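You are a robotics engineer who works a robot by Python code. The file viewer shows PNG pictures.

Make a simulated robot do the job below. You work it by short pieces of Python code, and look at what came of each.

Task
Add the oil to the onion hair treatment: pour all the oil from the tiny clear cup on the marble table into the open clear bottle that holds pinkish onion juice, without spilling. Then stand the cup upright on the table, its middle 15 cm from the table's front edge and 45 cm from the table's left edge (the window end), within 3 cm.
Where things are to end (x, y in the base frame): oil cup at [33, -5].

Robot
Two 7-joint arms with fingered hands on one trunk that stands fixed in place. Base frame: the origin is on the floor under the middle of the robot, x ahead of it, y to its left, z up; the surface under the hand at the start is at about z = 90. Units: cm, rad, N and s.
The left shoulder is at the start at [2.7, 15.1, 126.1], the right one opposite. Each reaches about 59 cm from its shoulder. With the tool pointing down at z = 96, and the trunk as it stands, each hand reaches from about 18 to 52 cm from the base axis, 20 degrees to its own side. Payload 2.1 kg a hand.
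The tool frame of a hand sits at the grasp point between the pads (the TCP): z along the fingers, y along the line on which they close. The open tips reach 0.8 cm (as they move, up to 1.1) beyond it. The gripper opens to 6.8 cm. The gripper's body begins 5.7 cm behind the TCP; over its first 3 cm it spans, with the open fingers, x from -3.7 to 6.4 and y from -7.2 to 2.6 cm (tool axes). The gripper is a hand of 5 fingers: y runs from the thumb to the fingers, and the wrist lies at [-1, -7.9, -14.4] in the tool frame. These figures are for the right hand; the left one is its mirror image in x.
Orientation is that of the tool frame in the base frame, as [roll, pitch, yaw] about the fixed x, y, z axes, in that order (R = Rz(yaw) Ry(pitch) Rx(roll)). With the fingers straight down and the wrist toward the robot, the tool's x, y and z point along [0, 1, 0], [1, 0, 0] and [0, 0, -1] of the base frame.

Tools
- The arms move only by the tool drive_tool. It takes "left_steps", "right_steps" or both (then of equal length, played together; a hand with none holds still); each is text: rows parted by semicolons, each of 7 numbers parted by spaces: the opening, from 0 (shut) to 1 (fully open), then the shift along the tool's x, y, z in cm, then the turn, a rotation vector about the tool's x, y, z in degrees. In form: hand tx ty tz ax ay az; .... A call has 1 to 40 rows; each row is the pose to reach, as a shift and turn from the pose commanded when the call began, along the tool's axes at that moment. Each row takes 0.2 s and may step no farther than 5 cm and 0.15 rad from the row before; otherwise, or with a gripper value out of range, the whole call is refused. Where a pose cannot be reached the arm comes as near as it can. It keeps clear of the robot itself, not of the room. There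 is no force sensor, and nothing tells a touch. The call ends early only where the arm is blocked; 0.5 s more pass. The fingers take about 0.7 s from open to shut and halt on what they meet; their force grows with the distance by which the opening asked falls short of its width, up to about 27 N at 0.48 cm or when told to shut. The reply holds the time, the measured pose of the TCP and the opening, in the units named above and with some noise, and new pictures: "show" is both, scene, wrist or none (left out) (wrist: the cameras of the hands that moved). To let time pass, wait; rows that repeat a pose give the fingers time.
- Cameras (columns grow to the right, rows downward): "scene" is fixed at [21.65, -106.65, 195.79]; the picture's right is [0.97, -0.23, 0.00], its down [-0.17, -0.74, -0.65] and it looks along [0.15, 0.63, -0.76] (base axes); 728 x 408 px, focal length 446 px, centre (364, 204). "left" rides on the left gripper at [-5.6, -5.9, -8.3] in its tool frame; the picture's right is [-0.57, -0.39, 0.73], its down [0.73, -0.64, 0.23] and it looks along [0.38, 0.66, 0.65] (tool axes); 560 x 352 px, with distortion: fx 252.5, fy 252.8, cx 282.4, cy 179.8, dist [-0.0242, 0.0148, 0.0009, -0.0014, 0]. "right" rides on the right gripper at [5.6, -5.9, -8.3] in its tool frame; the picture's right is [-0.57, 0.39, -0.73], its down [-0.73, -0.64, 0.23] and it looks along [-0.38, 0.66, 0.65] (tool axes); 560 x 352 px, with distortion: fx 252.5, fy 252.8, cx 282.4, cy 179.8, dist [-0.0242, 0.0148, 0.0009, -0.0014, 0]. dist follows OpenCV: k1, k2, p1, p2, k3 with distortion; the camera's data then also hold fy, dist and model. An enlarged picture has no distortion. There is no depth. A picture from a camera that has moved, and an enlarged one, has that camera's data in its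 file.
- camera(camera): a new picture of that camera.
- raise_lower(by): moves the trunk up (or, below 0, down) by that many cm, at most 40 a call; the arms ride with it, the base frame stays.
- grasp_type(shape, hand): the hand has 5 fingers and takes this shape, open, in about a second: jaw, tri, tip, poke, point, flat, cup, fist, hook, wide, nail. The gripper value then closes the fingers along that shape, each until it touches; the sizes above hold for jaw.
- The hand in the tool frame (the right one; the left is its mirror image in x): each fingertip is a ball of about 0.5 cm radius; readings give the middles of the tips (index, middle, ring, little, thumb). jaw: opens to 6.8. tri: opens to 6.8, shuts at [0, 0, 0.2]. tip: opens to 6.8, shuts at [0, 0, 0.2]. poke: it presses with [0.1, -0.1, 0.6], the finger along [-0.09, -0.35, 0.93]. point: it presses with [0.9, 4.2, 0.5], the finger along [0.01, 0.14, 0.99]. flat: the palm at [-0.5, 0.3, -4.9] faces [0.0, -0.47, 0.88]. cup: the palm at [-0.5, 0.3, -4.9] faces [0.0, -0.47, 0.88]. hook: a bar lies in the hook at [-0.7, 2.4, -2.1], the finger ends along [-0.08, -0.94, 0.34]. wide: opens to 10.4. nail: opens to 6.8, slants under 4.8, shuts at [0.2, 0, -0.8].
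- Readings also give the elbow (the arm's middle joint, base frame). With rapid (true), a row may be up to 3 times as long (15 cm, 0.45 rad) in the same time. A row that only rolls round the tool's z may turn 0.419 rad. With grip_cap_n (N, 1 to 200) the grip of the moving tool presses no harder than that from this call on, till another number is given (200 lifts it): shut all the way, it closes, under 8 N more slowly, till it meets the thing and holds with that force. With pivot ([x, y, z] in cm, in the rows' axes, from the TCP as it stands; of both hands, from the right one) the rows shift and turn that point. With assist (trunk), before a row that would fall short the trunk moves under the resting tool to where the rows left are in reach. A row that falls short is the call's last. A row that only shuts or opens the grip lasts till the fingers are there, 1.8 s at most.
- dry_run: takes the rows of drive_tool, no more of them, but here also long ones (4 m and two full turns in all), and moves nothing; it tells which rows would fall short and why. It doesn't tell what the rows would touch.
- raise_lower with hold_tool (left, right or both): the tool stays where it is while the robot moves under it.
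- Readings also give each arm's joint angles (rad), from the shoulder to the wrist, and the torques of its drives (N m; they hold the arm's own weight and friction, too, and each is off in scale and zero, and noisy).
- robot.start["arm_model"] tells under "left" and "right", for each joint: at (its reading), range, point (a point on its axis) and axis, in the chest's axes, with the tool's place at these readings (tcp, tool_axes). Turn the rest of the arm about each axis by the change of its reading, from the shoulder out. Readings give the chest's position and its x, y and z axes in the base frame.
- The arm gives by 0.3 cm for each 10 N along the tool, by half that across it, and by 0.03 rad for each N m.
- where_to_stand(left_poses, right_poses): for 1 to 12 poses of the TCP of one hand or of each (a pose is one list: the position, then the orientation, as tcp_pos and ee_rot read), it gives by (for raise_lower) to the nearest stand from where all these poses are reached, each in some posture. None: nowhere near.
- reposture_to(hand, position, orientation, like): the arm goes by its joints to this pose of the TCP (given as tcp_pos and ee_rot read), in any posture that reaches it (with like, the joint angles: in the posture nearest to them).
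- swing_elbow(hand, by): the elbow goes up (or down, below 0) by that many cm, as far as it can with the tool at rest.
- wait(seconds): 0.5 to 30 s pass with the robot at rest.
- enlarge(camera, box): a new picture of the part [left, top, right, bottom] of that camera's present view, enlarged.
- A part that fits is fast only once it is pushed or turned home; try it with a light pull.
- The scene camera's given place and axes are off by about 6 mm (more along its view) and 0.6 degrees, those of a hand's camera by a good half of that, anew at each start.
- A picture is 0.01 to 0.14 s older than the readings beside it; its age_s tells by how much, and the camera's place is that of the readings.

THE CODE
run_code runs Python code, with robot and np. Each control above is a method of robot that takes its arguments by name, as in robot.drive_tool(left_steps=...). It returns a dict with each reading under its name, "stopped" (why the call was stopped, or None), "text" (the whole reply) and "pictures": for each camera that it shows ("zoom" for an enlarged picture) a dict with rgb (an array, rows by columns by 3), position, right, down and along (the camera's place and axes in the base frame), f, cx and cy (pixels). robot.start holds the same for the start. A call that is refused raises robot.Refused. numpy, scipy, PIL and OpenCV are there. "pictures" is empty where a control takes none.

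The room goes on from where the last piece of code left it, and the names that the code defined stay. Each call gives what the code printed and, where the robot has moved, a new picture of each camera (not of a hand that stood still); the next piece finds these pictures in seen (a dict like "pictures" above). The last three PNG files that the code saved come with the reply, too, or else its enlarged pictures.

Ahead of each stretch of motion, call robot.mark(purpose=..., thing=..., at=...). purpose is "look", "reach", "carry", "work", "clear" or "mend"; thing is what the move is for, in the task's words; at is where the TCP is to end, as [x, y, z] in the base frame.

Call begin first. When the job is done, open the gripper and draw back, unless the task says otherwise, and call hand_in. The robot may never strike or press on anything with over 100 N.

Request:
begin()

```text
The code runs in /workdir/runs/start0.
t: 0.0
left_tcp_pos: [40.78, 3.92, 131.76]
left_ee_rot: [-3.14, 0.0, 1.571]
left_width: 6.76
left_shape: jaw
left_fingertips: [[-0.41, 3.81, 0.17], [0.72, 3.92, 0.31], [1.81, 3.93, 0.0], [2.87, 3.66, -1.18], [0.0, -3.89, 0.07]]
left_joint angles: [1.784, 0.148, -0.784, 1.239, 0.834, -1.99, 0.735]
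left_joint torques: [6.96, -0.35, 1.34, 0.88, -0.1, 0.18, 0.11]
left_elbow: [23.91, 16.57, 131.87]
right_tcp_pos: [32.71, -26.1, 135.36]
right_ee_rot: [-3.14, 0.001, 1.573]
right_width: 6.78
right_shape: jaw
right_fingertips: [[0.35, 3.85, 0.22], [-0.72, 3.93, 0.27], [-1.81, 3.92, 0.01], [-2.78, 3.75, -1.23], [0.0, -3.93, 0.15]]
right_joint angles: [1.969, 0.977, -0.866, 1.497, 1.361, -2.019, 0.415]
right_joint torques: [4.17, -1.36, 1.44, 0.0, -0.06, 0.15, 0.02]
right_elbow: [15.14, -32.12, 132.55]
trunk travel left (down, up): [-50.0, 40.4]
chest position: [1.31, -0.2, 126.07]
chest axes: [[0.9993, -0.0002, -0.0369], [0.0002, 1.0, 0.0014], [0.0369, -0.0014, 0.9993]]
at 0 s; pictures: scene, right, left
```

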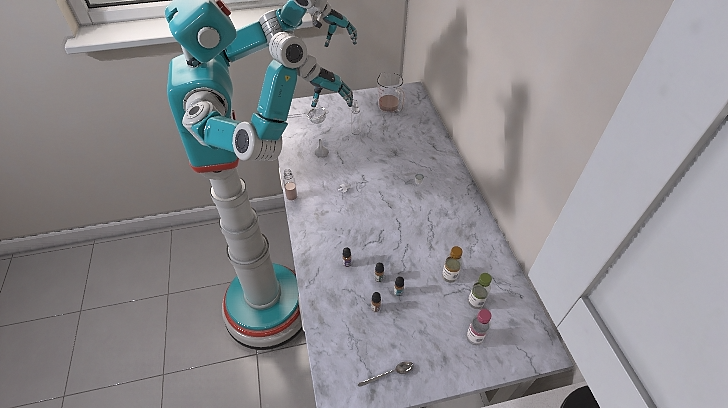

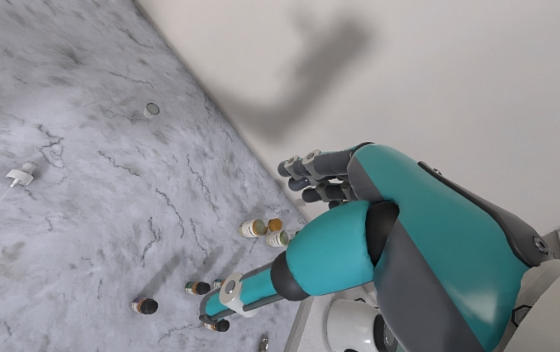

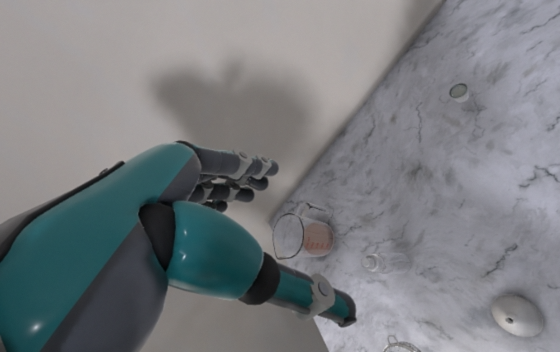

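```python
import numpy as np, json
from PIL import Image
s=robot.start
print({k:(v if k not in('pictures',) else None) for k,v in s.items() if k!='text'})
for k,p in s['pictures'].items(): print(k,{a:b for a,b in p.items() if a!='rgb'})
Z={}
def zoom(cam,box,name):
    r=robot.enlarge(camera=cam,box=box); p=r['pictures']['zoom']; Z[name]=p
    Image.fromarray(p['rgb']).save(name+'.png'); print(name,p['rgb'].shape,{a:b for a,b in p.items() if a!='rgb'}); return p
zoom('scene',[260,60,460,220],'a')
zoom('scene',[260,155,330,210],'b')
zoom('scene',[385,155,455,205],'c')
```

```text
{'stopped': None, 't': 0.0, 'left_tcp_pos': [40.78, 3.92, 131.76], 'left_ee_rot': [-3.14, 0.0, 1.571], 'left_width': 6.76, 'left_shape': 'jaw', 'left_fingertips': [[-0.41, 3.81, 0.17], [0.72, 3.92, 0.31], [1.81, 3.93, 0.0], [2.87, 3.66, -1.18], [0.0, -3.89, 0.07]], 'left_joint angles': [1.784, 0.148, -0.784, 1.239, 0.834, -1.99, 0.735], 'left_joint torques': [6.96, -0.35, 1.34, 0.88, -0.1, 0.18, 0.11], 'left_elbow': [23.91, 16.57, 131.87], 'right_tcp_pos': [32.71, -26.1, 135.36], 'right_ee_rot': [-3.14, 0.001, 1.573], 'right_width': 6.78, 'right_shape': 'jaw', 'right_fingertips': [[0.35, 3.85, 0.22], [-0.72, 3.93, 0.27], [-1.81, 3.92, 0.01], [-2.78, 3.75, -1.23], [0.0, -3.93, 0.15]], 'right_joint angles': [1.969, 0.977, -0.866, 1.497, 1.361, -2.019, 0.415], 'right_joint torques': [4.17, -1.36, 1.44, 0.0, -0.06, 0.15, 0.02], 'right_elbow': [15.14, -32.12, 132.55], 'trunk travel left (down, up)': [-50.0, 40.4], 'chest position': [1.31, -0.2, 126.07], 'chest axes': [[0.9993, -0.0002, -0.0369], [0.0002, 1.0, 0.0014], [0.0369, -0.0014, 0.9993]], 'pictures': None, 'arm_model': {'left': {'at': [1.78338, 0.14818, -0.78365, 1.23918, 0.83497, -1.99037, 0.73443], 'range': [[-1.15192, 2.96706], [-0.40143, 2.56563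], [-2.56563, 2.56563], [0.03491, 2.51327], [-2.86234, 2.86234], [-2.00713, 2.00713], [-3.00197, 3.00197]], 'point': [[1.46, 9.34, 0.0], [1.46, 15.26, -0.01], [7.79, 16.23, 1.39], [22.43, 16.72, 6.45], [26.51, 13.71, 11.18], [30.16, 5.33, 21.4], [33.64, 5.33, 17.14]], 'axis': [[-0.0001, -1.0, 0.0014], [-0.2152, 0.0013, 0.9766], [-0.9659, -0.1479, -0.2126], [0.254, -0.7015, -0.6658], [-0.2665, 0.611, -0.7454], [-0.5186, -0.7428, -0.4234], [-0.6334, 0.0012, 0.7738]], 'slides': [False, False, False, False, False, False, False], 'tcp': [38.65, 4.32, 7.35], 'tool_axes': [[0.0001, 1.0, -0.0014], [0.9992, -0.0001, 0.0402], [0.0402, -0.0014, -0.9992]]}, 'right': {'at': [1.96873, 0.97756, -0.86516, 1.49802, 1.36048, -2.0197, 0.41469], 'range': [[-1.15192, 2.96706], [-0.40143, 2.56563], [-2.56563, 2.56563], [0.03491, 2.51327], [-2.86234, 2.86234], [-2.00713, 2.00713], [-3.00197, 3.00197]], 'point': [[1.46, -9.0, 0.03], [1.46, -14.91, 0.03], [4.83, -20.34, 1.47], [13.53, -31.93, 6.98], [17.11, -31.75, 12.9], [22.1, -26.75, 24.65], [25.58, -26.75, 20.39]], 'axis': [[-0.0001, -1.0, 0.0014], [0.3914, -0.0013, -0.9202], [0.5144, -0.8289, 0.2199], [-0.7928, -0.3618, 0.4905], [0.3636, 0.3652, 0.857], [0.313, -0.9144, 0.2569], [0.6327, -0.001, -0.7744]], 'slides': [False, False, False, False, False, False, False], 'tcp': [30.58, -25.78, 10.59], 'tool_axes': [[-0.0011, 1.0, -0.0022], [0.9992, 0.0012, 0.0393], [0.0393, -0.0022, -0.9992]]}}}
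scene {'position': array([  21.65, -106.65,  195.79]), 'right': array([ 0.9735, -0.2287,  0.    ]), 'down': array([-0.1737, -0.7393, -0.6505]), 'along': array([ 0.1488,  0.6333, -0.7595]), 'f': 446.0, 'cx': 364.0, 'cy': 204.0, 'age_s': 0.121}
right {'position': array([ 26.91, -20.59, 143.62]), 'right': array([ 0.3889, -0.5657,  0.7271]), 'down': array([-0.6393, -0.7341, -0.2291]), 'along': array([ 0.6634, -0.3757, -0.6471]), 'f': 252.5, 'cx': 282.4, 'cy': 179.8, 'fy': 252.8, 'dist': array([-0.0242,  0.0148,  0.0009, -0.0014,  0.    ]), 'model': 'radial', 'age_s': 0.035}
left {'position': array([ 34.88,  -1.62, 140.02]), 'right': array([-0.3872, -0.5663, -0.7277]), 'down': array([-0.6421,  0.7319, -0.228 ]), 'along': array([ 0.6617,  0.379 , -0.647 ]), 'f': 252.5, 'cx': 282.4, 'cy': 179.8, 'fy': 252.8, 'dist': array([-0.0242,  0.0148,  0.0009, -0.0014,  0.    ]), 'model': 'radial', 'age_s': 0.054}
a (408, 728, 3) {'position': array([  21.65, -106.65,  195.79]), 'right': array([ 0.9735, -0.2287,  0.    ]), 'down': array([-0.1737, -0.7393, -0.6505]), 'along': array([ 0.1488,  0.6333, -0.7595]), 'f': 1137.3, 'cx': 374.2, 'cy': 367.2, 'age_s': 0.121}
b (408, 728, 3) {'position': array([  21.65, -106.65,  195.79]), 'right': array([ 0.9735, -0.2287,  0.    ]), 'down': array([-0.1737, -0.7393, -0.6505]), 'along': array([ 0.1488,  0.6333, -0.7595]), 'f': 3308.5, 'cx': 875.9, 'cy': 363.5, 'age_s': 0.121}
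c (408, 728, 3) {'position': array([  21.65, -106.65,  195.79]), 'right': array([ 0.9735, -0.2287,  0.    ]), 'down': array([-0.1737, -0.7393, -0.6505]), 'along': array([ 0.1488,  0.6333, -0.7595]), 'f': 3639.4, 'cx': -93.0, 'cy': 399.8, 'age_s': 0.121}
at 0 s; pictures: a.png, b.png, c.png
```

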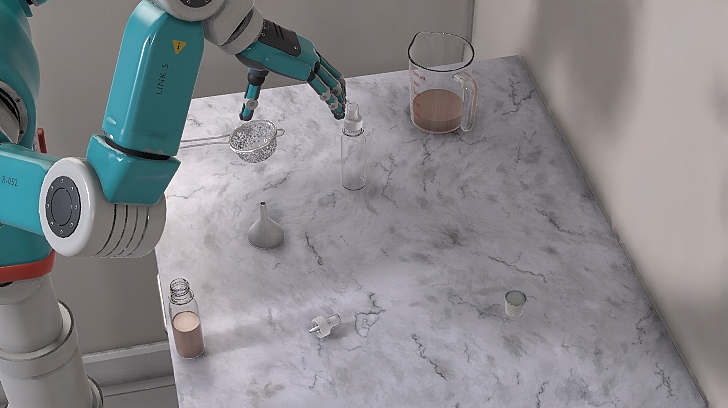

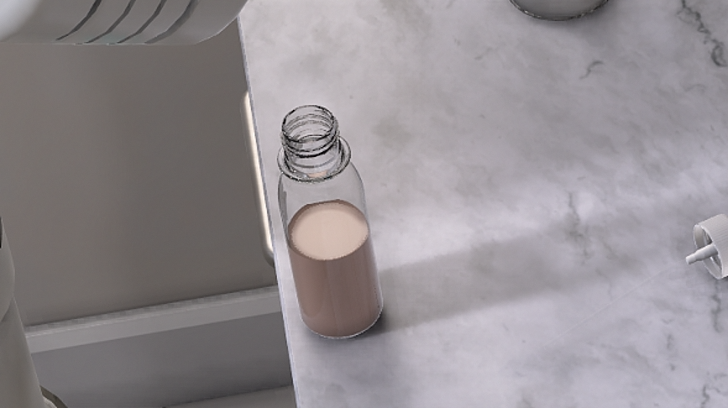

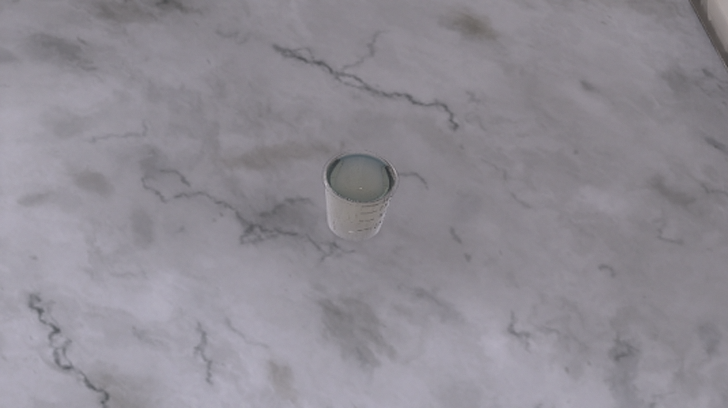

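```python
import cv2
def ray(p,u,v):
    if 'dist' in p and p.get('dist') is not None:
        K=np.array([[p['f'],0,p['cx']],[0,p.get('fy',p['f']),p['cy']],[0,0,1]])
        x,y=cv2.undistortPoints(np.array([[[u,v]]],float),K,np.array(p['dist']))[0,0]
    else:
        x=(u-p['cx'])/p['f']; y=(v-p['cy'])/p.get('fy',p['f'])
    d=np.array(p['along'])+x*np.array(p['right'])+y*np.array(p['down'])
    return np.array(p['position'],float),d/np.linalg.norm(d)
def onz(p,u,v,z):
    o,d=ray(p,u,v); return o+d*(z-o[2])/d[2]
def proj(p,X):
    X=np.atleast_2d(X)-np.array(p['position']); c=np.stack([X@p['right'],X@p['down'],X@p['along']],1)
    if p.get('dist') is not None:
        K=np.array([[p['f'],0,p['cx']],[0,p.get('fy',p['f']),p['cy']],[0,0,1]])
        return cv2.projectPoints(c,np.zeros(3),np.zeros(3),K,np.array(p['dist']))[0][:,0]
    return np.stack([p['cx']+p['f']*c[:,0]/c[:,2],p['cy']+p.get('fy',p['f'])*c[:,1]/c[:,2]],1)
def tri(*obs):
    A=np.zeros((3,3));b=np.zeros(3);rs=[]
    for p,u,v in obs:
        o,d=ray(p,u,v);M=np.eye(3)-np.outer(d,d);A+=M;b+=M@o;rs.append((o,M))
    X=np.linalg.solve(A,b);return X,[round(float(np.linalg.norm(M@(X-o))),2) for o,M in rs]
print(onz(Z['b'],342,308,90),onz(Z['c'],355,218,90))
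zoom('right',[122,90,182,130],'d')
zoom('left',[429,73,489,113],'e')
zoom('right',[0,145,70,205],'f')
```

```text
[ 20.88941238 -10.18429932  90.        ] [ 62.0029872 -13.218167   90.       ]
d (350, 560, 3) {'position': array([ 26.91, -20.59, 143.62]), 'right': array([ 0.3889, -0.5657,  0.7271]), 'down': array([-0.6393, -0.7341, -0.2291]), 'along': array([ 0.6634, -0.3757, -0.6471]), 'f': 2180.5, 'cx': 1411.5, 'cy': 781.5, 'age_s': 0.035}
e (350, 560, 3) {'position': array([ 34.88,  -1.62, 140.02]), 'right': array([-0.3872, -0.5663, -0.7277]), 'down': array([-0.6421,  0.7319, -0.228 ]), 'along': array([ 0.6617,  0.379 , -0.647 ]), 'f': 2167.2, 'cx': -1255.2, 'cy': 929.0, 'age_s': 0.054}
f (350, 560, 3) {'position': array([ 26.91, -20.59, 143.62]), 'right': array([ 0.3889, -0.5657,  0.7271]), 'down': array([-0.6393, -0.7341, -0.2291]), 'along': array([ 0.6634, -0.3757, -0.6471]), 'f': 1462.6, 'cx': 1689.9, 'cy': 203.9, 'age_s': 0.035}
at 0 s; pictures: d.png, e.png, f.png
```

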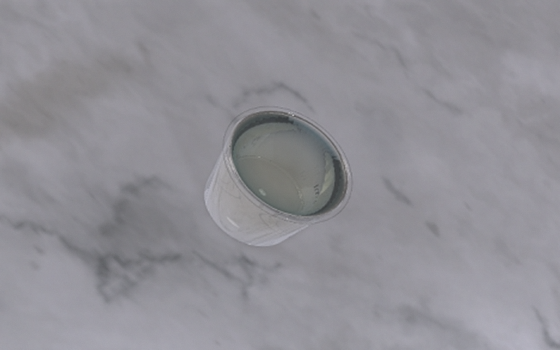

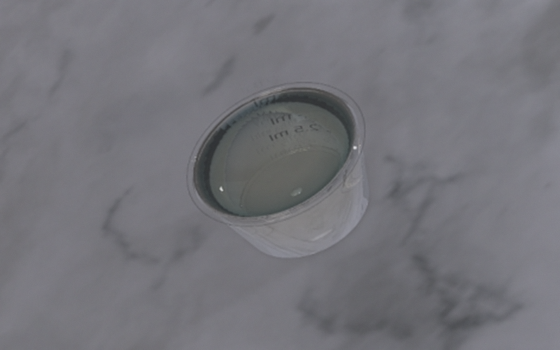

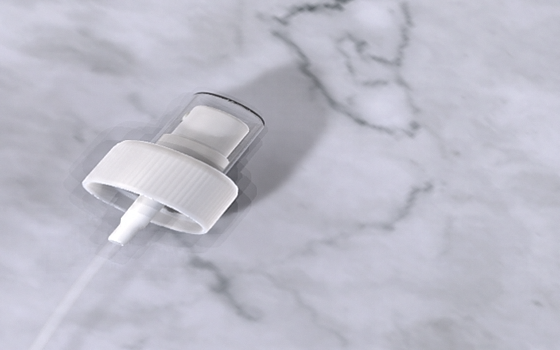

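```python
print('rim',tri((Z['c'],361,177),(Z['d'],288,163),(Z['e'],277,153)))
print('rim hands',tri((Z['d'],288,163),(Z['e'],277,153)))
# table features
print('vein junction',tri((Z['c'],338,74),(Z['d'],0,0)) )
S=robot.start['pictures']
zoom('scene',[300,160,400,216],'g')
zoom('scene',[275,70,435,160],'h')
zoom('right',[0,130,140,270],'i')
for uv in [(283,100),(286,205),(315,400),(422,82),(575,365)]: print(uv,onz(S['scene'],*uv,90))
```

```text
rim (array([ 61.57722726, -13.93226609,  92.92054048]), [0.23, 0.44, 0.22])
rim hands (array([ 61.75568499, -14.00086087,  92.43094449]), [0.31, 0.31])
vein junction (array([61.92458003, -6.85598246, 90.28138892]), [1.77, 1.77])
g (408, 728, 3) {'position': array([  21.65, -106.65,  195.79]), 'right': array([ 0.9735, -0.2287,  0.    ]), 'down': array([-0.1737, -0.7393, -0.6505]), 'along': array([ 0.1488,  0.6333, -0.7595]), 'f': 3246.9, 'cx': 465.9, 'cy': 320.5, 'age_s': 0.121}
h (408, 728, 3) {'position': array([  21.65, -106.65,  195.79]), 'right': array([ 0.9735, -0.2287,  0.    ]), 'down': array([-0.1737, -0.7393, -0.6505]), 'along': array([ 0.1488,  0.6333, -0.7595]), 'f': 2021.9, 'cx': 404.8, 'cy': 607.5, 'age_s': 0.121}
i (350, 560, 3) {'position': array([ 26.91, -20.59, 143.62]), 'right': array([ 0.3889, -0.5657,  0.7271]), 'down': array([-0.6393, -0.7341, -0.2291]), 'along': array([ 0.6634, -0.3757, -0.6471]), 'f': 627.6, 'cx': 725.0, 'cy': 124.9, 'age_s': 0.035}
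(283, 100) [23.82605408 40.8100248  90.        ]
(286, 205) [ 18.61336606 -13.27734818  90.        ]
(315, 400) [ 18.15980471 -72.89701452  90.        ]
(422, 82) [80.39017322 39.92871438 90.        ]
(575, 365) [ 79.81075813 -79.17626776  90.        ]
at 0 s; pictures: g.png, h.png, i.png
```

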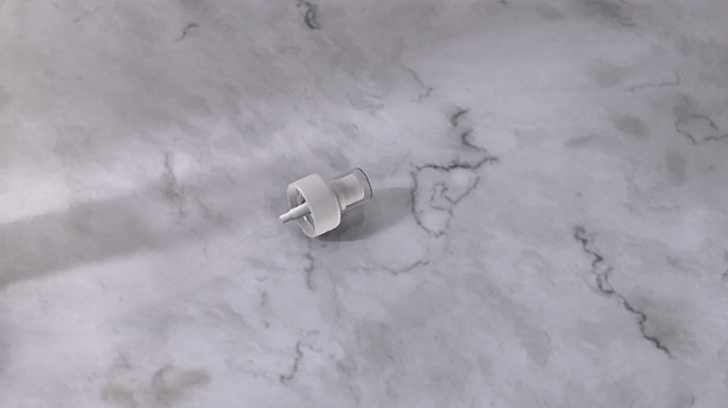

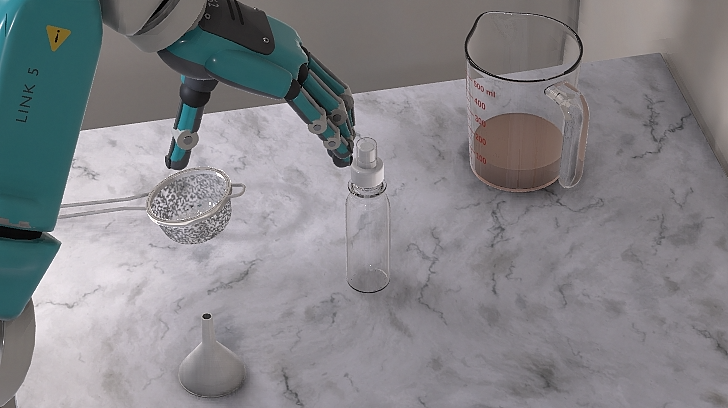

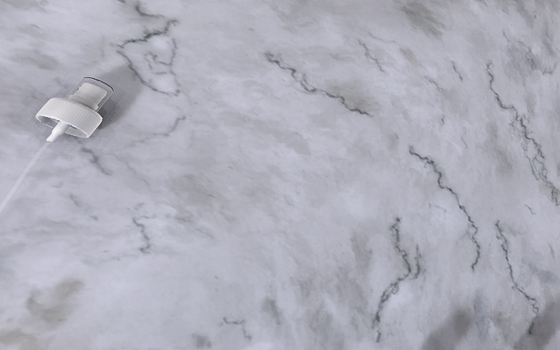

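```python
from scipy.spatial.transform import Rotation as Rot
def Rg(yaw,a,hand='right'):
    # z points along heading yaw, pitched down by a; y horizontal; index side up
    yaw=np.radians(yaw);a=np.radians(a)
    h=np.array([np.cos(yaw),np.sin(yaw),0]);up=np.array([0,0,1.])
    z=h*np.cos(a)-up*np.sin(a); x=h*np.sin(a)+up*np.cos(a)
    if hand=='left': x=-x
    y=np.cross(z,x); return np.stack([x,y,z],1)
def pose(p,R): return [float(v) for v in p]+[float(v) for v in Rot.from_matrix(R).as_euler('xyz')]
print(Rg(0,45))
for yaw in (0,20,40,60,90):
  for a in (30,45,60,90):
    r=robot.where_to_stand(right_poses=[pose([61.7,-14,92],Rg(yaw,a))])
    print(yaw,a,r['text'][:200].replace('\n',' | '))
```

```text
[[ 0.70710678  0.          0.70710678]
 [ 0.         -1.          0.        ]
 [ 0.70710678  0.         -0.70710678]]
0 30 by: None
0 45 by: None
0 60 by: None
0 90 by: None
20 30 by: None
20 45 by: None
20 60 by: None
20 90 by: None
40 30 by: None
40 45 by: None
40 60 by: None
40 90 by: None
60 30 by: None
60 45 by: None
60 60 by: None
60 90 by: None
90 30 by: None
90 45 by: None
90 60 by: None
90 90 by: None
at 0 s; pictures: scene
```

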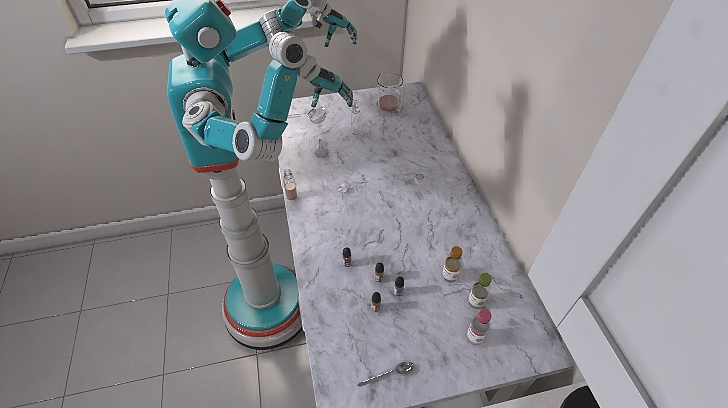

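```python
def wts(p,R,hand='right'):
    r=robot.where_to_stand(**{hand+'_poses':[pose(p,R)]}); return r
r=wts([50,-14,92],Rg(-25,30)); print({k:v for k,v in r.items() if k!='pictures'})
for yaw in (-45,-30,-15,0):
  for a in (0,15,30,45):
    out=[]
    for x in (54,57,59,61.7):
        out.append(wts([x,-14,92],Rg(yaw,a)).get('by'))
    print(yaw,a,out)
```

```text
{'stopped': None, 'text': 'by: -30.0', 'by': -30.0}
code5:8: UserWarning: Gimbal lock detected. Setting third angle to zero since it is not possible to uniquely determine all angles.
  out.append(wts([x,-14,92],Rg(yaw,a)).get('by'))
-45 0 [None, None, None, None]
-45 15 [None, None, None, None]
-45 30 [None, None, None, None]
-45 45 [None, None, None, None]
-30 0 [None, None, None, None]
-30 15 [None, None, None, None]
-30 30 [None, None, None, None]
-30 45 [None, None, None, None]
-15 0 [-30.0, -40.0, None, None]
-15 15 [-30.0, None, None, None]
-15 30 [-30.0, None, None, None]
-15 45 [None, None, None, None]
0 0 [-40.0, -40.0, -40.0, None]
0 15 [-30.0, -40.0, -40.0, None]
0 30 [-30.0, -30.0, None, None]
0 45 [-30.0, None, None, None]
at 0 s; pictures: scene
```

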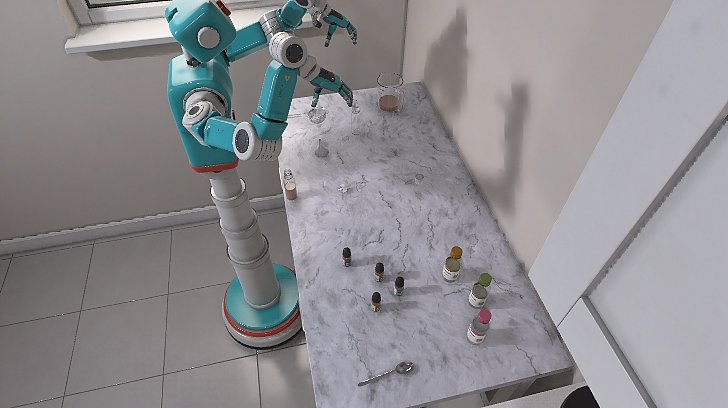

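```python
import warnings; warnings.filterwarnings('ignore')
for yaw in (15,30,45):
  for a in (0,10,20,30,45,60):
    out=[]
    for x in (54,57,59,60.5,61.7,63):
        out.append(wts([x,-14,92],Rg(yaw,a)).get('by'))
    print(yaw,a,out)
```

```text
15 0 [-30.0, -40.0, -40.0, -40.0, -40.0, None]
15 10 [-30.0, -40.0, -40.0, -40.0, -40.0, None]
15 20 [-30.0, -30.0, -30.0, -30.0, None, None]
15 30 [-30.0, -30.0, -30.0, None, None, None]
15 45 [-30.0, -30.0, None, None, None, None]
15 60 [-30.0, None, None, None, None, None]
30 0 [-30.0, -40.0, -40.0, -40.0, -40.0, -40.0]
30 10 [-30.0, -40.0, -40.0, -40.0, -40.0, -40.0]
30 20 [-30.0, -30.0, -30.0, -30.0, -30.0, None]
30 30 [-30.0, -30.0, -30.0, -30.0, None, None]
30 45 [-30.0, -30.0, None, None, None, None]
30 60 [-30.0, None, None, None, None, None]
45 0 [-30.0, -40.0, -40.0, -40.0, -40.0, None]
45 10 [-30.0, -40.0, -40.0, -40.0, -40.0, None]
45 20 [-30.0, -30.0, -30.0, -30.0, None, None]
45 30 [-30.0, -30.0, -30.0, -30.0, None, None]
45 45 [-30.0, -30.0, None, None, None, None]
45 60 [-30.0, None, None, None, None, None]
at 0 s; pictures: scene
```

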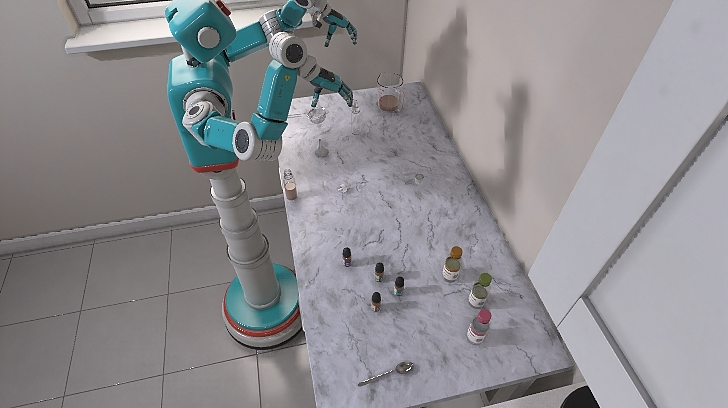

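```python
import time
WR=np.array([-1,-7.9,-14.4])
def wtsW(W,yaw=29,a=20):
    R=Rg(yaw,a); return wts(np.array(W)-R@WR,R).get('by')
t0=time.time()
for z in (135,125,120,115,110,105,100,95,90,85,80,75,70):
    print(z,[wtsW([x,-15,z]) for x in (36,38,40,41,42,43,44,45,46,47,48,50,52)])
print(time.time()-t0)
zoom('scene',[130,0,400,360],'j')
```

```text
135 [10.0, 10.0, 10.0, 10.0, 10.0, None, None, None, None, None, None, None, None]
125 [0.0, 0.0, 0.0, 0.0, 0.0, None, None, None, None, None, None, None, None]
120 [0.0, -10.0, -10.0, -10.0, -10.0, -10.0, None, None, None, None, None, None, None]
115 [-10.0, -10.0, -10.0, -10.0, -10.0, -10.0, None, None, None, None, None, None, None]
110 [-10.0, -20.0, -20.0, -20.0, -20.0, -20.0, -20.0, None, None, None, None, None, None]
105 [-20.0, -20.0, -20.0, -20.0, -20.0, -20.0, -20.0, None, None, None, None, None, None]
100 [-20.0, -20.0, -30.0, -30.0, -30.0, -30.0, -30.0, -30.0, None, None, None, None, None]
95 [-20.0, -30.0, -40.0, -40.0, -40.0, -40.0, -40.0, -40.0, -40.0, None, None, None, None]
90 [-30.0, -30.0, -40.0, -40.0, -40.0, -40.0, -40.0, -40.0, -40.0, -40.0, None, None, None]
85 [-30.0, -30.0, -40.0, -40.0, -50.0, -50.0, -50.0, -50.0, -50.0, -50.0, -50.0, None, None]
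80 [-30.0, -40.0, -40.0, -40.0, -50.0, -50.0, -50.0, -50.0, -50.0, -50.0, -50.0, None, None]
75 [-40.0, -40.0, -50.0, -50.0, -50.0, -50.0, -50.0, -50.0, -50.0, -50.0, -50.0, None, None]
70 [-40.0, -50.0, -50.0, -50.0, -50.0, -50.0, -50.0, -50.0, -50.0, -50.0, -50.0, None, None]
22.01211667060852
j (408, 728, 3) {'position': array([  21.65, -106.65,  195.79]), 'right': array([ 0.9735, -0.2287,  0.    ]), 'down': array([-0.1737, -0.7393, -0.6505]), 'along': array([ 0.1488,  0.6333, -0.7595]), 'f': 505.5, 'cx': 412.5, 'cy': 231.2, 'age_s': 0.121}
at 0 s; pictures: scene, j.png
```

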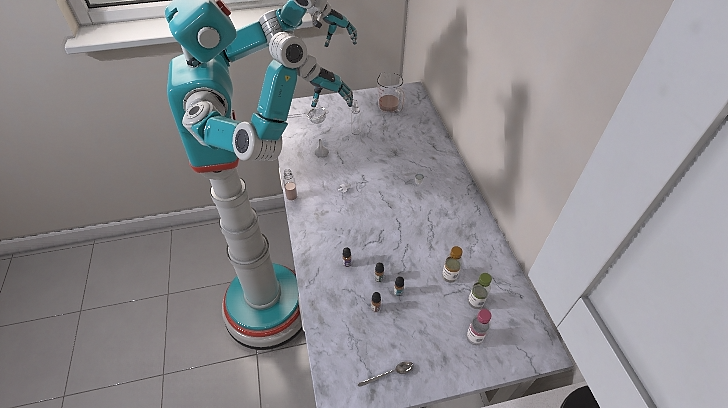

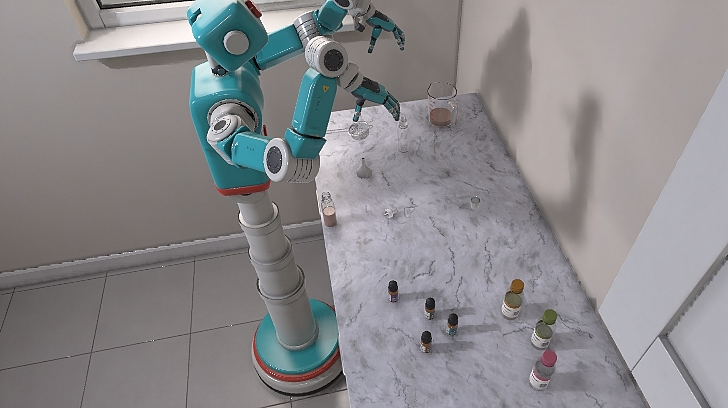

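```python
AM=robot.start['arm_model']
def fk(q,hand='right',chest=None):
    m=AM[hand]; R=np.eye(3); t=np.zeros(3); pts=[];axs=[]
    for i in range(7):
        p=np.array(m['point'][i]);a=np.array(m['axis'][i]);a=a/np.linalg.norm(a)
        pts.append(R@p+t);axs.append(R@a)
        Ri=Rot.from_rotvec(a*(q[i]-m['at'][i])).as_matrix()
        t=R@(p-Ri@p)+t; R=R@Ri
    P=R@np.array(m['tcp'])+t; Rt=R@np.array(m['tool_axes']).T
    pts=np.array(pts);axs=np.array(axs)
    if chest is not None:
        c,C=chest; P=c+C@P;Rt=C@Rt;pts=c+pts@C.T;axs=axs@C.T
    return P,Rt,pts,axs
def chest_of(r): return np.array(r['chest position']),np.array(r['chest axes']).T
ch0=chest_of(robot.start)
P,Rt,pts,axs=fk(robot.start['right_joint angles'],'right',ch0); print(P,Rt,pts)
for q4 in (0.035,0.2,0.4,0.6):
    q=np.array(AM['right']['at']);q[3]=q4; _,_,pts,_=fk(q); print(q4,np.linalg.norm(pts[5]-pts[1]),np.linalg.norm(pts[3]-pts[1]),np.linalg.norm(pts[5]-pts[3]))
def cur(r,hand='right'): return np.array(r[hand+'_tcp_pos']),Rot.from_euler('xyz',r[hand+'_ee_rot']).as_matrix()
def row(P0,R0,P,R,g):
    return ' '.join('%.3f'%v for v in [g,*(R0.T@(np.array(P)-P0)),*np.degrees(Rot.from_matrix(R0.T@R).as_rotvec())])
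P0,R0=cur(robot.start)
R=Rg(33,35)
for x in (43,44,44.5,45,46):
    r=robot.dry_run(right_steps=row(P0,R0,np.array([x,-15,124])-R@WR,R,1)); print(x,r['text'])
print(r.keys())
```

```text
[ 32.27258903 -25.98411099 135.4851667 ] [[-1.16807436e-03  9.99951536e-01  2.05661588e-03]
 [ 1.00000340e+00  1.13095434e-03 -3.94920069e-05]
 [ 1.15612577e-05  2.05949625e-03 -9.99954899e-01]] [[  2.768285    -9.200334   126.033505  ]
 [  2.76710524 -15.110334   126.02523108]
 [  6.18928391 -20.54097299 127.33427876]
 [ 15.09051933 -32.13396325 132.50677797]
 [ 18.89113035 -31.96450138 138.28778591]
 [ 24.32228876 -26.98463679 149.84885881]
 [ 27.64114262 -26.97537306 145.4622881 ]]
0.035 42.07775004196273 21.99244870404385 20.31024864446519
0.2 42.29360117123412 21.99244870404385 20.310248644465187
0.4 42.170149726426274 21.99244870404385 20.310248644465187
0.6 41.626024527202716 21.99244870404385 20.31024864446519
43 every row is in reach
right fingertips at the last pose, as now bent (base frame): [[60.0, -17.8, 116.8], [59.6, -18.2, 115.9], [58.9, -18.6, 115.1], [57.4, -19.3, 115.0], [55.6, -11.5, 116.6]]
44 every row is in reach
right fingertips at the last pose, as now bent (base frame): [[61.0, -17.8, 116.8], [60.6, -18.2, 115.9], [59.9, -18.6, 115.1], [58.4, -19.3, 115.0], [56.6, -11.5, 116.6]]
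44.5 every row is in reach
right fingertips at the last pose, as now bent (base frame): [[61.5, -17.8, 116.8], [61.1, -18.2, 115.9], [60.4, -18.6, 115.1], [58.9, -19.3, 115.0], [57.1, -11.5, 116.6]]
45 every row is in reach
right fingertips at the last pose, as now bent (base frame): [[62.0, -17.8, 116.8], [61.6, -18.2, 115.9], [60.9, -18.6, 115.1], [59.4, -19.3, 115.0], [57.6, -11.5, 116.6]]
46 right hand would fall short: row 1 (row 1: the arm is stretched; short by 1.2 cm and 0.052 rad; no clear posture reaches the last pose from here; with assist the robot looks for a place from which the rows are in reach)
right fingertips at the last pose, as now bent (base frame): [[63.0, -17.8, 116.8], [62.6, -18.2, 115.9], [61.9, -18.6, 115.1], [60.4, -19.3, 115.0], [58.6, -11.5, 116.6]]
dict_keys(['stopped', 'text', 'right hand would fall short', 'right fingertips at the last pose, as now bent (base frame)', 'pictures'])
at 0 s; pictures: scene
```

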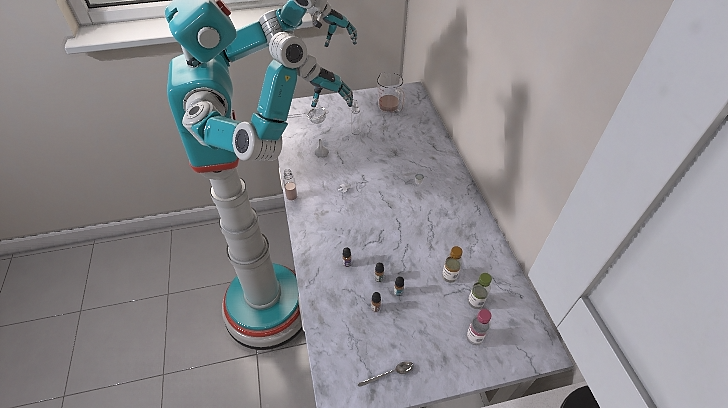

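```python
for z in (126,116,106,96,86):
    lo,hi=40,50
    want=z-126
    for i in range(7):
        m=(lo+hi)/2; b=wtsW([m,-15,z])
        if b is not None and b>=want-0.1: lo=m
        else: hi=m
    print(z,lo)
print(proj(S['scene'],[[0,0,0],[0,0,15],[0,0,40],[0,0,60],[0,0,80],[0,0,100],[1.3,0,126],[2.77,-15.1,126],[15.14,-32.12,132.55]]).round())
zoom('scene',[150,50,330,200],'k')
zoom('scene',[170,150,330,360],'l')
```

```text
126 42.890625
116 43.59375
106 44.53125
96 45.859375
86 41.5625
[[269. 313.]
 [263. 298.]
 [253. 268.]
 [243. 239.]
 [231. 205.]
 [216. 162.]
 [196.  90.]
 [202. 126.]
 [253. 143.]]
k (408, 728, 3) {'position': array([  21.65, -106.65,  195.79]), 'right': array([ 0.9735, -0.2287,  0.    ]), 'down': array([-0.1737, -0.7393, -0.6505]), 'along': array([ 0.1488,  0.6333, -0.7595]), 'f': 1213.1, 'cx': 701.3, 'cy': 418.9, 'age_s': 0.121}
l (408, 728, 3) {'position': array([  21.65, -106.65,  195.79]), 'right': array([ 0.9735, -0.2287,  0.    ]), 'down': array([-0.1737, -0.7393, -0.6505]), 'along': array([ 0.1488,  0.6333, -0.7595]), 'f': 866.5, 'cx': 585.5, 'cy': 104.9, 'age_s': 0.121}
at 0 s; pictures: scene, k.png, l.png
```

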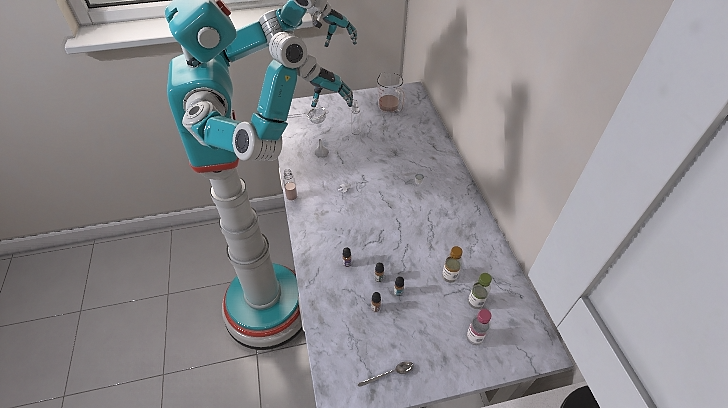

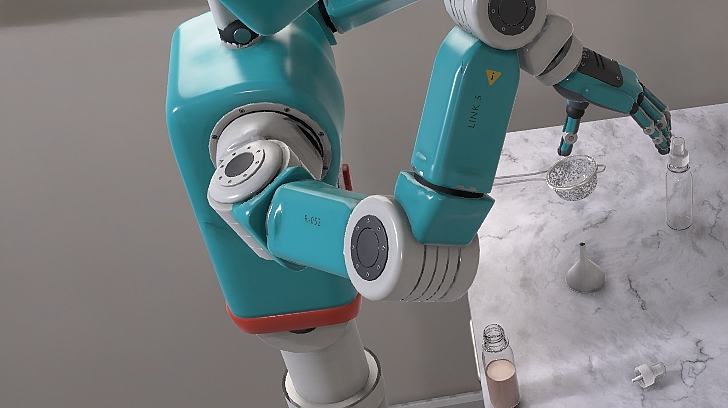

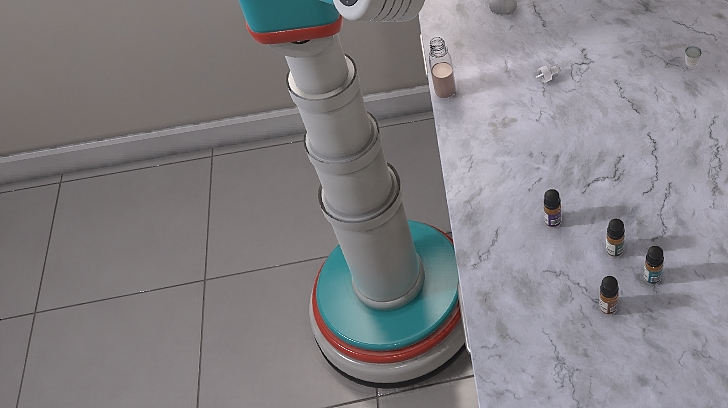

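```python
from scipy.optimize import least_squares
def tile(cam,box):
    p=robot.enlarge(camera=cam,box=box)['pictures']['zoom']; p=dict(p); p['cam']=cam; return p
def ortho(p,x0,x1,y0,y1,res=0.1,z=90):
    xs=np.arange(x0,x1,res);ys=np.arange(y0,y1,res)
    X,Y=np.meshgrid(xs,ys); uv=proj(p,np.stack([X.ravel(),Y.ravel(),np.full(X.size,z)],1)).reshape(len(ys),len(xs),2).astype(np.float32)
    dep=((np.stack([X,Y,np.full(X.shape,z)],-1)-p['position'])@p['along'])
    im=cv2.remap(p['rgb'],uv[...,0],uv[...,1],cv2.INTER_CUBIC)
    h,w=p['rgb'].shape[:2]; m=(uv[...,0]>1)&(uv[...,0]<w-2)&(uv[...,1]>1)&(uv[...,1]<h-2)&(dep>0)
    return im,m
ST=[tile('scene',[x,y,x+150,y+84]) for x in (275,390) for y in (85,150,215,280)]
RT=[tile('right',b) for b in ([0,0,240,150],[0,100,240,250],[0,200,240,350])]
LT=[tile('left',b) for b in ([320,0,560,150],[320,100,560,250],[320,200,560,350])]
def mosaic(T,ext=(15,82,-60,42),res=0.1):
    out=None
    for p in T:
        im,m=ortho(p,*ext,res)
        if out is None: out=np.zeros_like(im);M=np.zeros(m.shape,bool)
        out[m]=im[m];M|=m
    return out,M
ims=[mosaic(T)[0][::-1] for T in (ST,RT,LT)]
Image.fromarray(np.hstack(ims)).save('m.png')
```

```text
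at 0 s; pictures: none, as the robot has not moved
```

View /workdir/runs/start0/m.png

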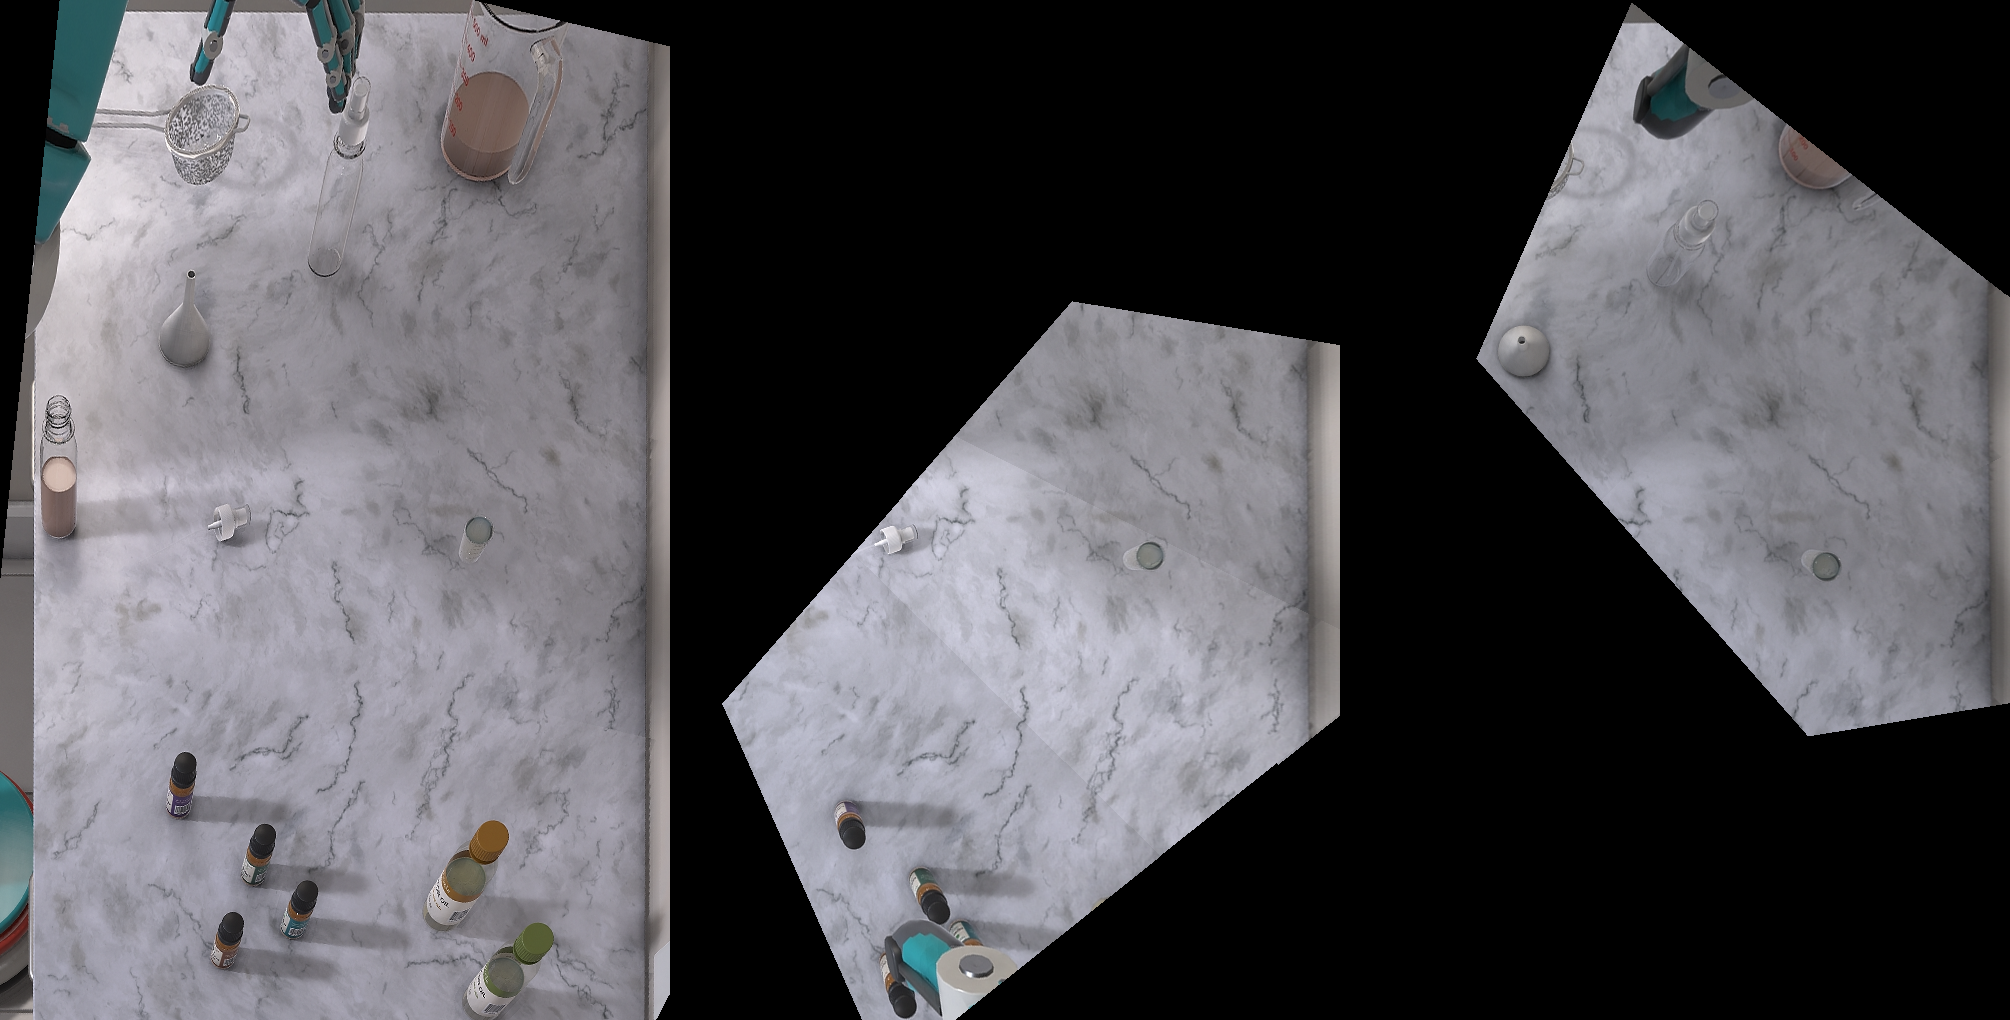

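```python
EXT=(15,82,-60,42);RES=0.1
def hp(im,m):
    g=cv2.cvtColor(im,cv2.COLOR_RGB2GRAY).astype(np.float32); g=np.log(g+10)
    return cv2.GaussianBlur(g,(0,0),1.0)-cv2.GaussianBlur(g,(0,0),8)
SO,SM=mosaic(ST); SG=hp(SO,SM)
def match(T,hw=22,sr=20,step=25,thr=0.75,ref=None):
    O,M=mosaic(T); G=hp(O,M); M=cv2.erode(M.astype(np.uint8),np.ones((15,15)))>0; out=[]
    for i in range(hw+sr,G.shape[0]-hw-sr,step):
        for j in range(hw+sr,G.shape[1]-hw-sr,step):
            if not M[i-hw:i+hw+1,j-hw:j+hw+1].all(): continue
            x=EXT[0]+j*RES;y=EXT[2]+i*RES
            if x>76 or x<21 or y>37: continue
            t=G[i-hw:i+hw+1,j-hw:j+hw+1]
            c=cv2.matchTemplate(SG[i-hw-sr:i+hw+sr+1,j-hw-sr:j+hw+sr+1],t,cv2.TM_CCOEFF_NORMED)
            a,b=np.unravel_index(c.argmax(),c.shape)
            if c[a,b]<thr or not(0<a<2*sr and 0<b<2*sr): continue
            da=0.5*(c[a-1,b]-c[a+1,b])/(c[a-1,b]-2*c[a,b]+c[a+1,b]);db=0.5*(c[a,b-1]-c[a,b+1])/(c[a,b-1]-2*c[a,b]+c[a,b+1])
            out.append([x,y,x+(b+db-sr)*RES,y+(a+da-sr)*RES])
    return np.array(out)
def axes(p):
    A=np.stack([p['right'],p['down'],p['along']],1); u,_,vt=np.linalg.svd(A); return u@vt
OBS=[]
def addobs(T,**k):
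    m=match(T,**k); p=T[0]; print(p['cam'],len(m)); 
    if len(m)<3: return
    X=np.c_[m[:,:2],np.full(len(m),90)];Y=np.c_[m[:,2:],np.full(len(m),90)]
    OBS.append(dict(cam=p['cam'],o=np.array(p['position']),A=axes(p),d=(X-p['position'])@axes(p),ds=(Y-S['scene']['position'])@axes(S['scene'])))
addobs(RT);addobs(LT)
IDX={'scene':0,'right':6,'left':12}
def corr(cam,o,A,x):
    k=IDX[cam]; return o+A@x[k:k+3],A@Rot.from_rotvec(np.radians(x[k+3:k+6])).as_matrix()
EXTRA=[]
def resid(x):
    zt=x[18]; out=[]
    os_,As=corr('scene',S['scene']['position'],axes(S['scene']),x)
    for n,ob in enumerate(OBS):
        o,A=corr(ob['cam'],ob['o'],ob['A'],x); e=x[19+6*n:25+6*n]
        o=o+e[:3];A=Rot.from_rotvec(np.radians(e[3:])).as_matrix()@A
        d=ob['d']@A.T; X=o+d*((zt-o[2])/d[:,2])[:,None]
        d=ob['ds']@As.T; Y=os_+d*((zt-os_[2])/d[:,2])[:,None]
        r=((X-Y)[:,:2]/0.05).ravel(); out.append(np.sign(r)*np.sqrt(np.log1p(r*r))); out.append(e/np.array([.05]*3+[.12]*3))
    for p,uv,X,sg in EXTRA:
        out.append((proj(cc(p,x),X)[0]-uv)/p['f']*np.linalg.norm(np.array(X)-p['position'])/sg)
    out.append(x[0:6]/np.array([.4,.4,.7,.4,.4,.4]));out.append(x[6:12]/.25);out.append(x[12:18]/.25);out.append([(zt-90)/.5])
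    return np.concatenate(out)
def cc(p,x=None,cam=None):
    x=XC if x is None else x
    o,A=corr(cam or p['cam'],np.array(p['position']),axes(p),x); q=dict(p); q.update(position=o,right=A[:,0],down=A[:,1],along=A[:,2]); return q
def solve():
    global XC
    x0=np.zeros(19+6*len(OBS));x0[18]=90
    if 'XC' in globals(): x0[:min(len(XC),len(x0))]=XC[:len(x0)]
    r=least_squares(resid,x0); XC=r.x; sd=np.sqrt(np.diag(np.linalg.inv(r.jac.T@r.jac)))
    np.set_printoptions(precision=2,suppress=True,linewidth=160)
    print('scene',XC[:6],'right',XC[6:12],'left',XC[12:18],'zt',XC[18],'\nsd',sd[:19],'rms',np.sqrt(np.mean(r.fun**2)));print(XC[19:].reshape(-1,6))
solve()
for k in 'abcghjkl': Z[k]['cam']='scene'
for k in 'dfi': Z[k]['cam']='right'
Z['e']['cam']='left'
print('rim',tri((cc(Z['c']),361,177),(cc(Z['d']),288,163),(cc(Z['e']),277,153)))
p=zoom('scene',[300,60,370,115],'n');p['cam']='scene'
P0,R0=cur(robot.start); print(proj(cc(p),P0+np.array(robot.start['right_fingertips'])@R0.T))
p=zoom('scene',[305,5,375,55],'o');p['cam']='scene'
Pl,Rl=cur(robot.start,'left'); print(proj(cc(p),Pl+np.array(robot.start['left_fingertips'])@Rl.T))
```

```text
right 256
left 214
scene [ 0.06 -0.03  0.29 -0.16 -0.01 -0.32] right [ 0.18 -0.05 -0.1   0.15  0.08  0.13] left [ 0.19  0.09  0.1   0.02 -0.01  0.25] zt 90.13131075832771 
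sd [0.27 0.22 0.53 0.03 0.1  0.11 0.17 0.17 0.17 0.14 0.12 0.13 0.18 0.18 0.18 0.14 0.12 0.13 0.28] rms 0.32660343115698726
[[ 0.   -0.    0.01  0.02 -0.04  0.  ]
 [-0.   -0.   -0.01  0.04  0.02 -0.04]]
rim (array([ 61.67, -13.9 ,  92.68]), [0.06, 0.03, 0.04])
n (408, 728, 3) {'position': array([  21.65, -106.65,  195.79]), 'right': array([ 0.97, -0.23,  0.  ]), 'down': array([-0.17, -0.74, -0.65]), 'along': array([ 0.15,  0.63, -0.76]), 'f': 3308.5, 'cx': 579.1, 'cy': 1068.2, 'age_s': 0.121}
[[448.46 293.89]
 [458.38 316.23]
 [465.37 331.11]
 [465.58 317.  ]
 [192.69 334.23]]
o (408, 728, 3) {'position': array([  21.65, -106.65,  195.79]), 'right': array([ 0.97, -0.23,  0.  ]), 'down': array([-0.17, -0.74, -0.65]), 'along': array([ 0.15,  0.63, -0.76]), 'f': 3639.4, 'cx': 559.8, 'cy': 1623.8, 'age_s': 0.121}
[[479.85 306.83]
 [476.02 293.03]
 [469.4  267.96]
 [454.5  220.23]
 [249.96 324.09]]
at 0 s; pictures: n.png, o.png
```

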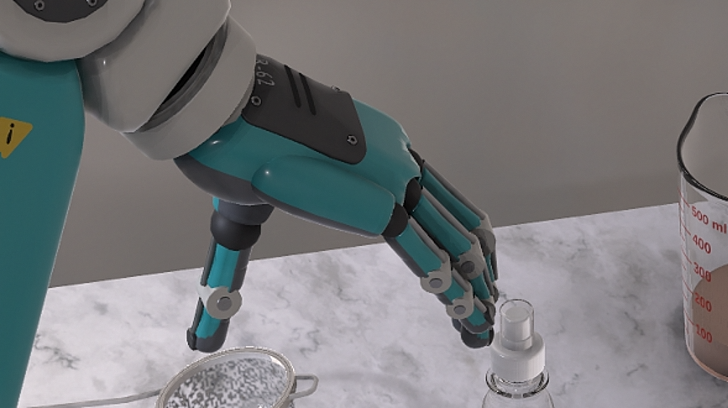

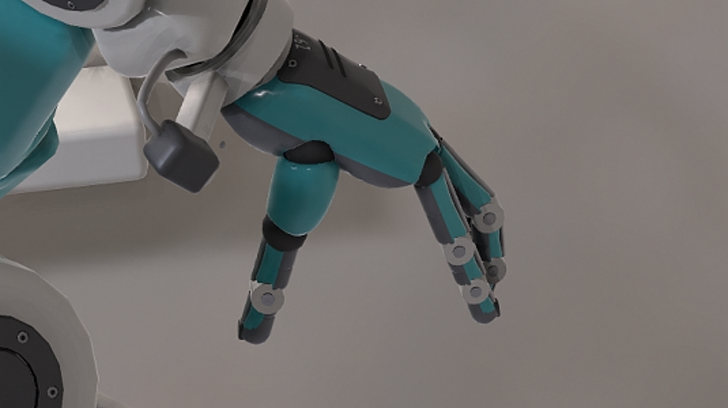

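```python
ft=P0+np.array(robot.start['right_fingertips'])@R0.T; fl=Pl+np.array(robot.start['left_fingertips'])@Rl.T
EXTRA[:]=[(Z['n'],np.array([208,335]),ft[4],.2),(Z['n'],np.array([475,333]),ft[2],.2),(Z['o'],np.array([256,328]),fl[4],.2),(Z['o'],np.array([485,309]),fl[0],.2)]
solve()
def circ(c,r,n=None,k=180):
    n=np.array([0,0,1.]) if n is None else np.array(n)/np.linalg.norm(n)
    a=np.cross(n,[1,0,0.01]);a/=np.linalg.norm(a);b=np.cross(n,a);t=np.linspace(0,2*np.pi,k)
    return np.array(c)+r*(np.outer(np.cos(t),a)+np.outer(np.sin(t),b))
def fitcirc(obs,c0,r0,fixz=None,n=None):
    def f(v):
        c=[v[0],v[1],v[2] if fixz is None else fixz];out=[]
        for p,pts in obs:
            q=proj(cc(p),circ(c,v[3],n,1500)); sc=np.linalg.norm(np.array(c)-p['position'])/p['f']
            for u in pts: out.append(np.min(np.linalg.norm(q-u,axis=1))*sc)
        out.append(1e-4*(v[2]-c0[2]));return out
    r=least_squares(f,[*c0,r0],diff_step=1e-4); return r.x,np.abs(r.fun).max()
def draw(p,curves,name=None,scale=2,crop=None,raw=False):
    im=cv2.resize(p['rgb'],None,fx=scale,fy=scale,interpolation=cv2.INTER_CUBIC).copy()
    for C in curves:
        for u in proj(p if raw else cc(p),C):
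            if np.all(np.abs(u)<1e4): cv2.circle(im,(int(round((u[0]+.5)*scale-.5)),int(round((u[1]+.5)*scale-.5))),1,(255,0,0),-1)
    if crop: im=im[crop[1]*scale:crop[3]*scale,crop[0]*scale:crop[2]*scale]
    if name: Image.fromarray(im).save(name+'.png')
    return im
rim,e=fitcirc([(Z['c'],[(323,175),(398,178),(360,151),(360,203)]),(Z['d'],[(223,146),(352,183),(268,106),(306,222),(236,190),(330,132)]),(Z['e'],[(187,182),(366,124),(307,82),(246,224),(220,115),(335,190)])],[61.7,-13.9,92.7],1.5);print(rim,e)
zt=XC[18]
cv=[circ(rim[:3],rim[3],k=50),circ([rim[0],rim[1],zt],1.15,k=50)]
Image.fromarray(np.hstack([draw(Z['c'],cv,crop=(270,100,450,300),scale=3),draw(Z['d'],cv,crop=(180,80,380,280),scale=3),draw(Z['e'],cv,crop=(180,70,380,270),scale=3)])).save('m.png')
Image.fromarray(draw(Z['b'],[],crop=(240,90,420,350),scale=4)).save('m2.png')
robot.camera(camera='scene');
```

```text
scene [-0.15 -0.06  0.21 -0.15  0.   -0.32] right [ 0.12  0.02 -0.29  0.15  0.07  0.14] left [ 0.18  0.24 -0.04  0.02 -0.    0.26] zt 90.1651913742103 
sd [0.23 0.16 0.48 0.03 0.09 0.1  0.15 0.13 0.1  0.14 0.12 0.13 0.12 0.15 0.15 0.14 0.12 0.13 0.25] rms 0.3308598660395137
[[-0.01  0.    0.01  0.02 -0.04  0.  ]
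 [-0.01  0.   -0.01  0.04  0.02 -0.04]]
[ 61.49 -13.84  92.7    1.51] 0.13400749831669945
at 0 s; pictures: m.png, m2.png
```

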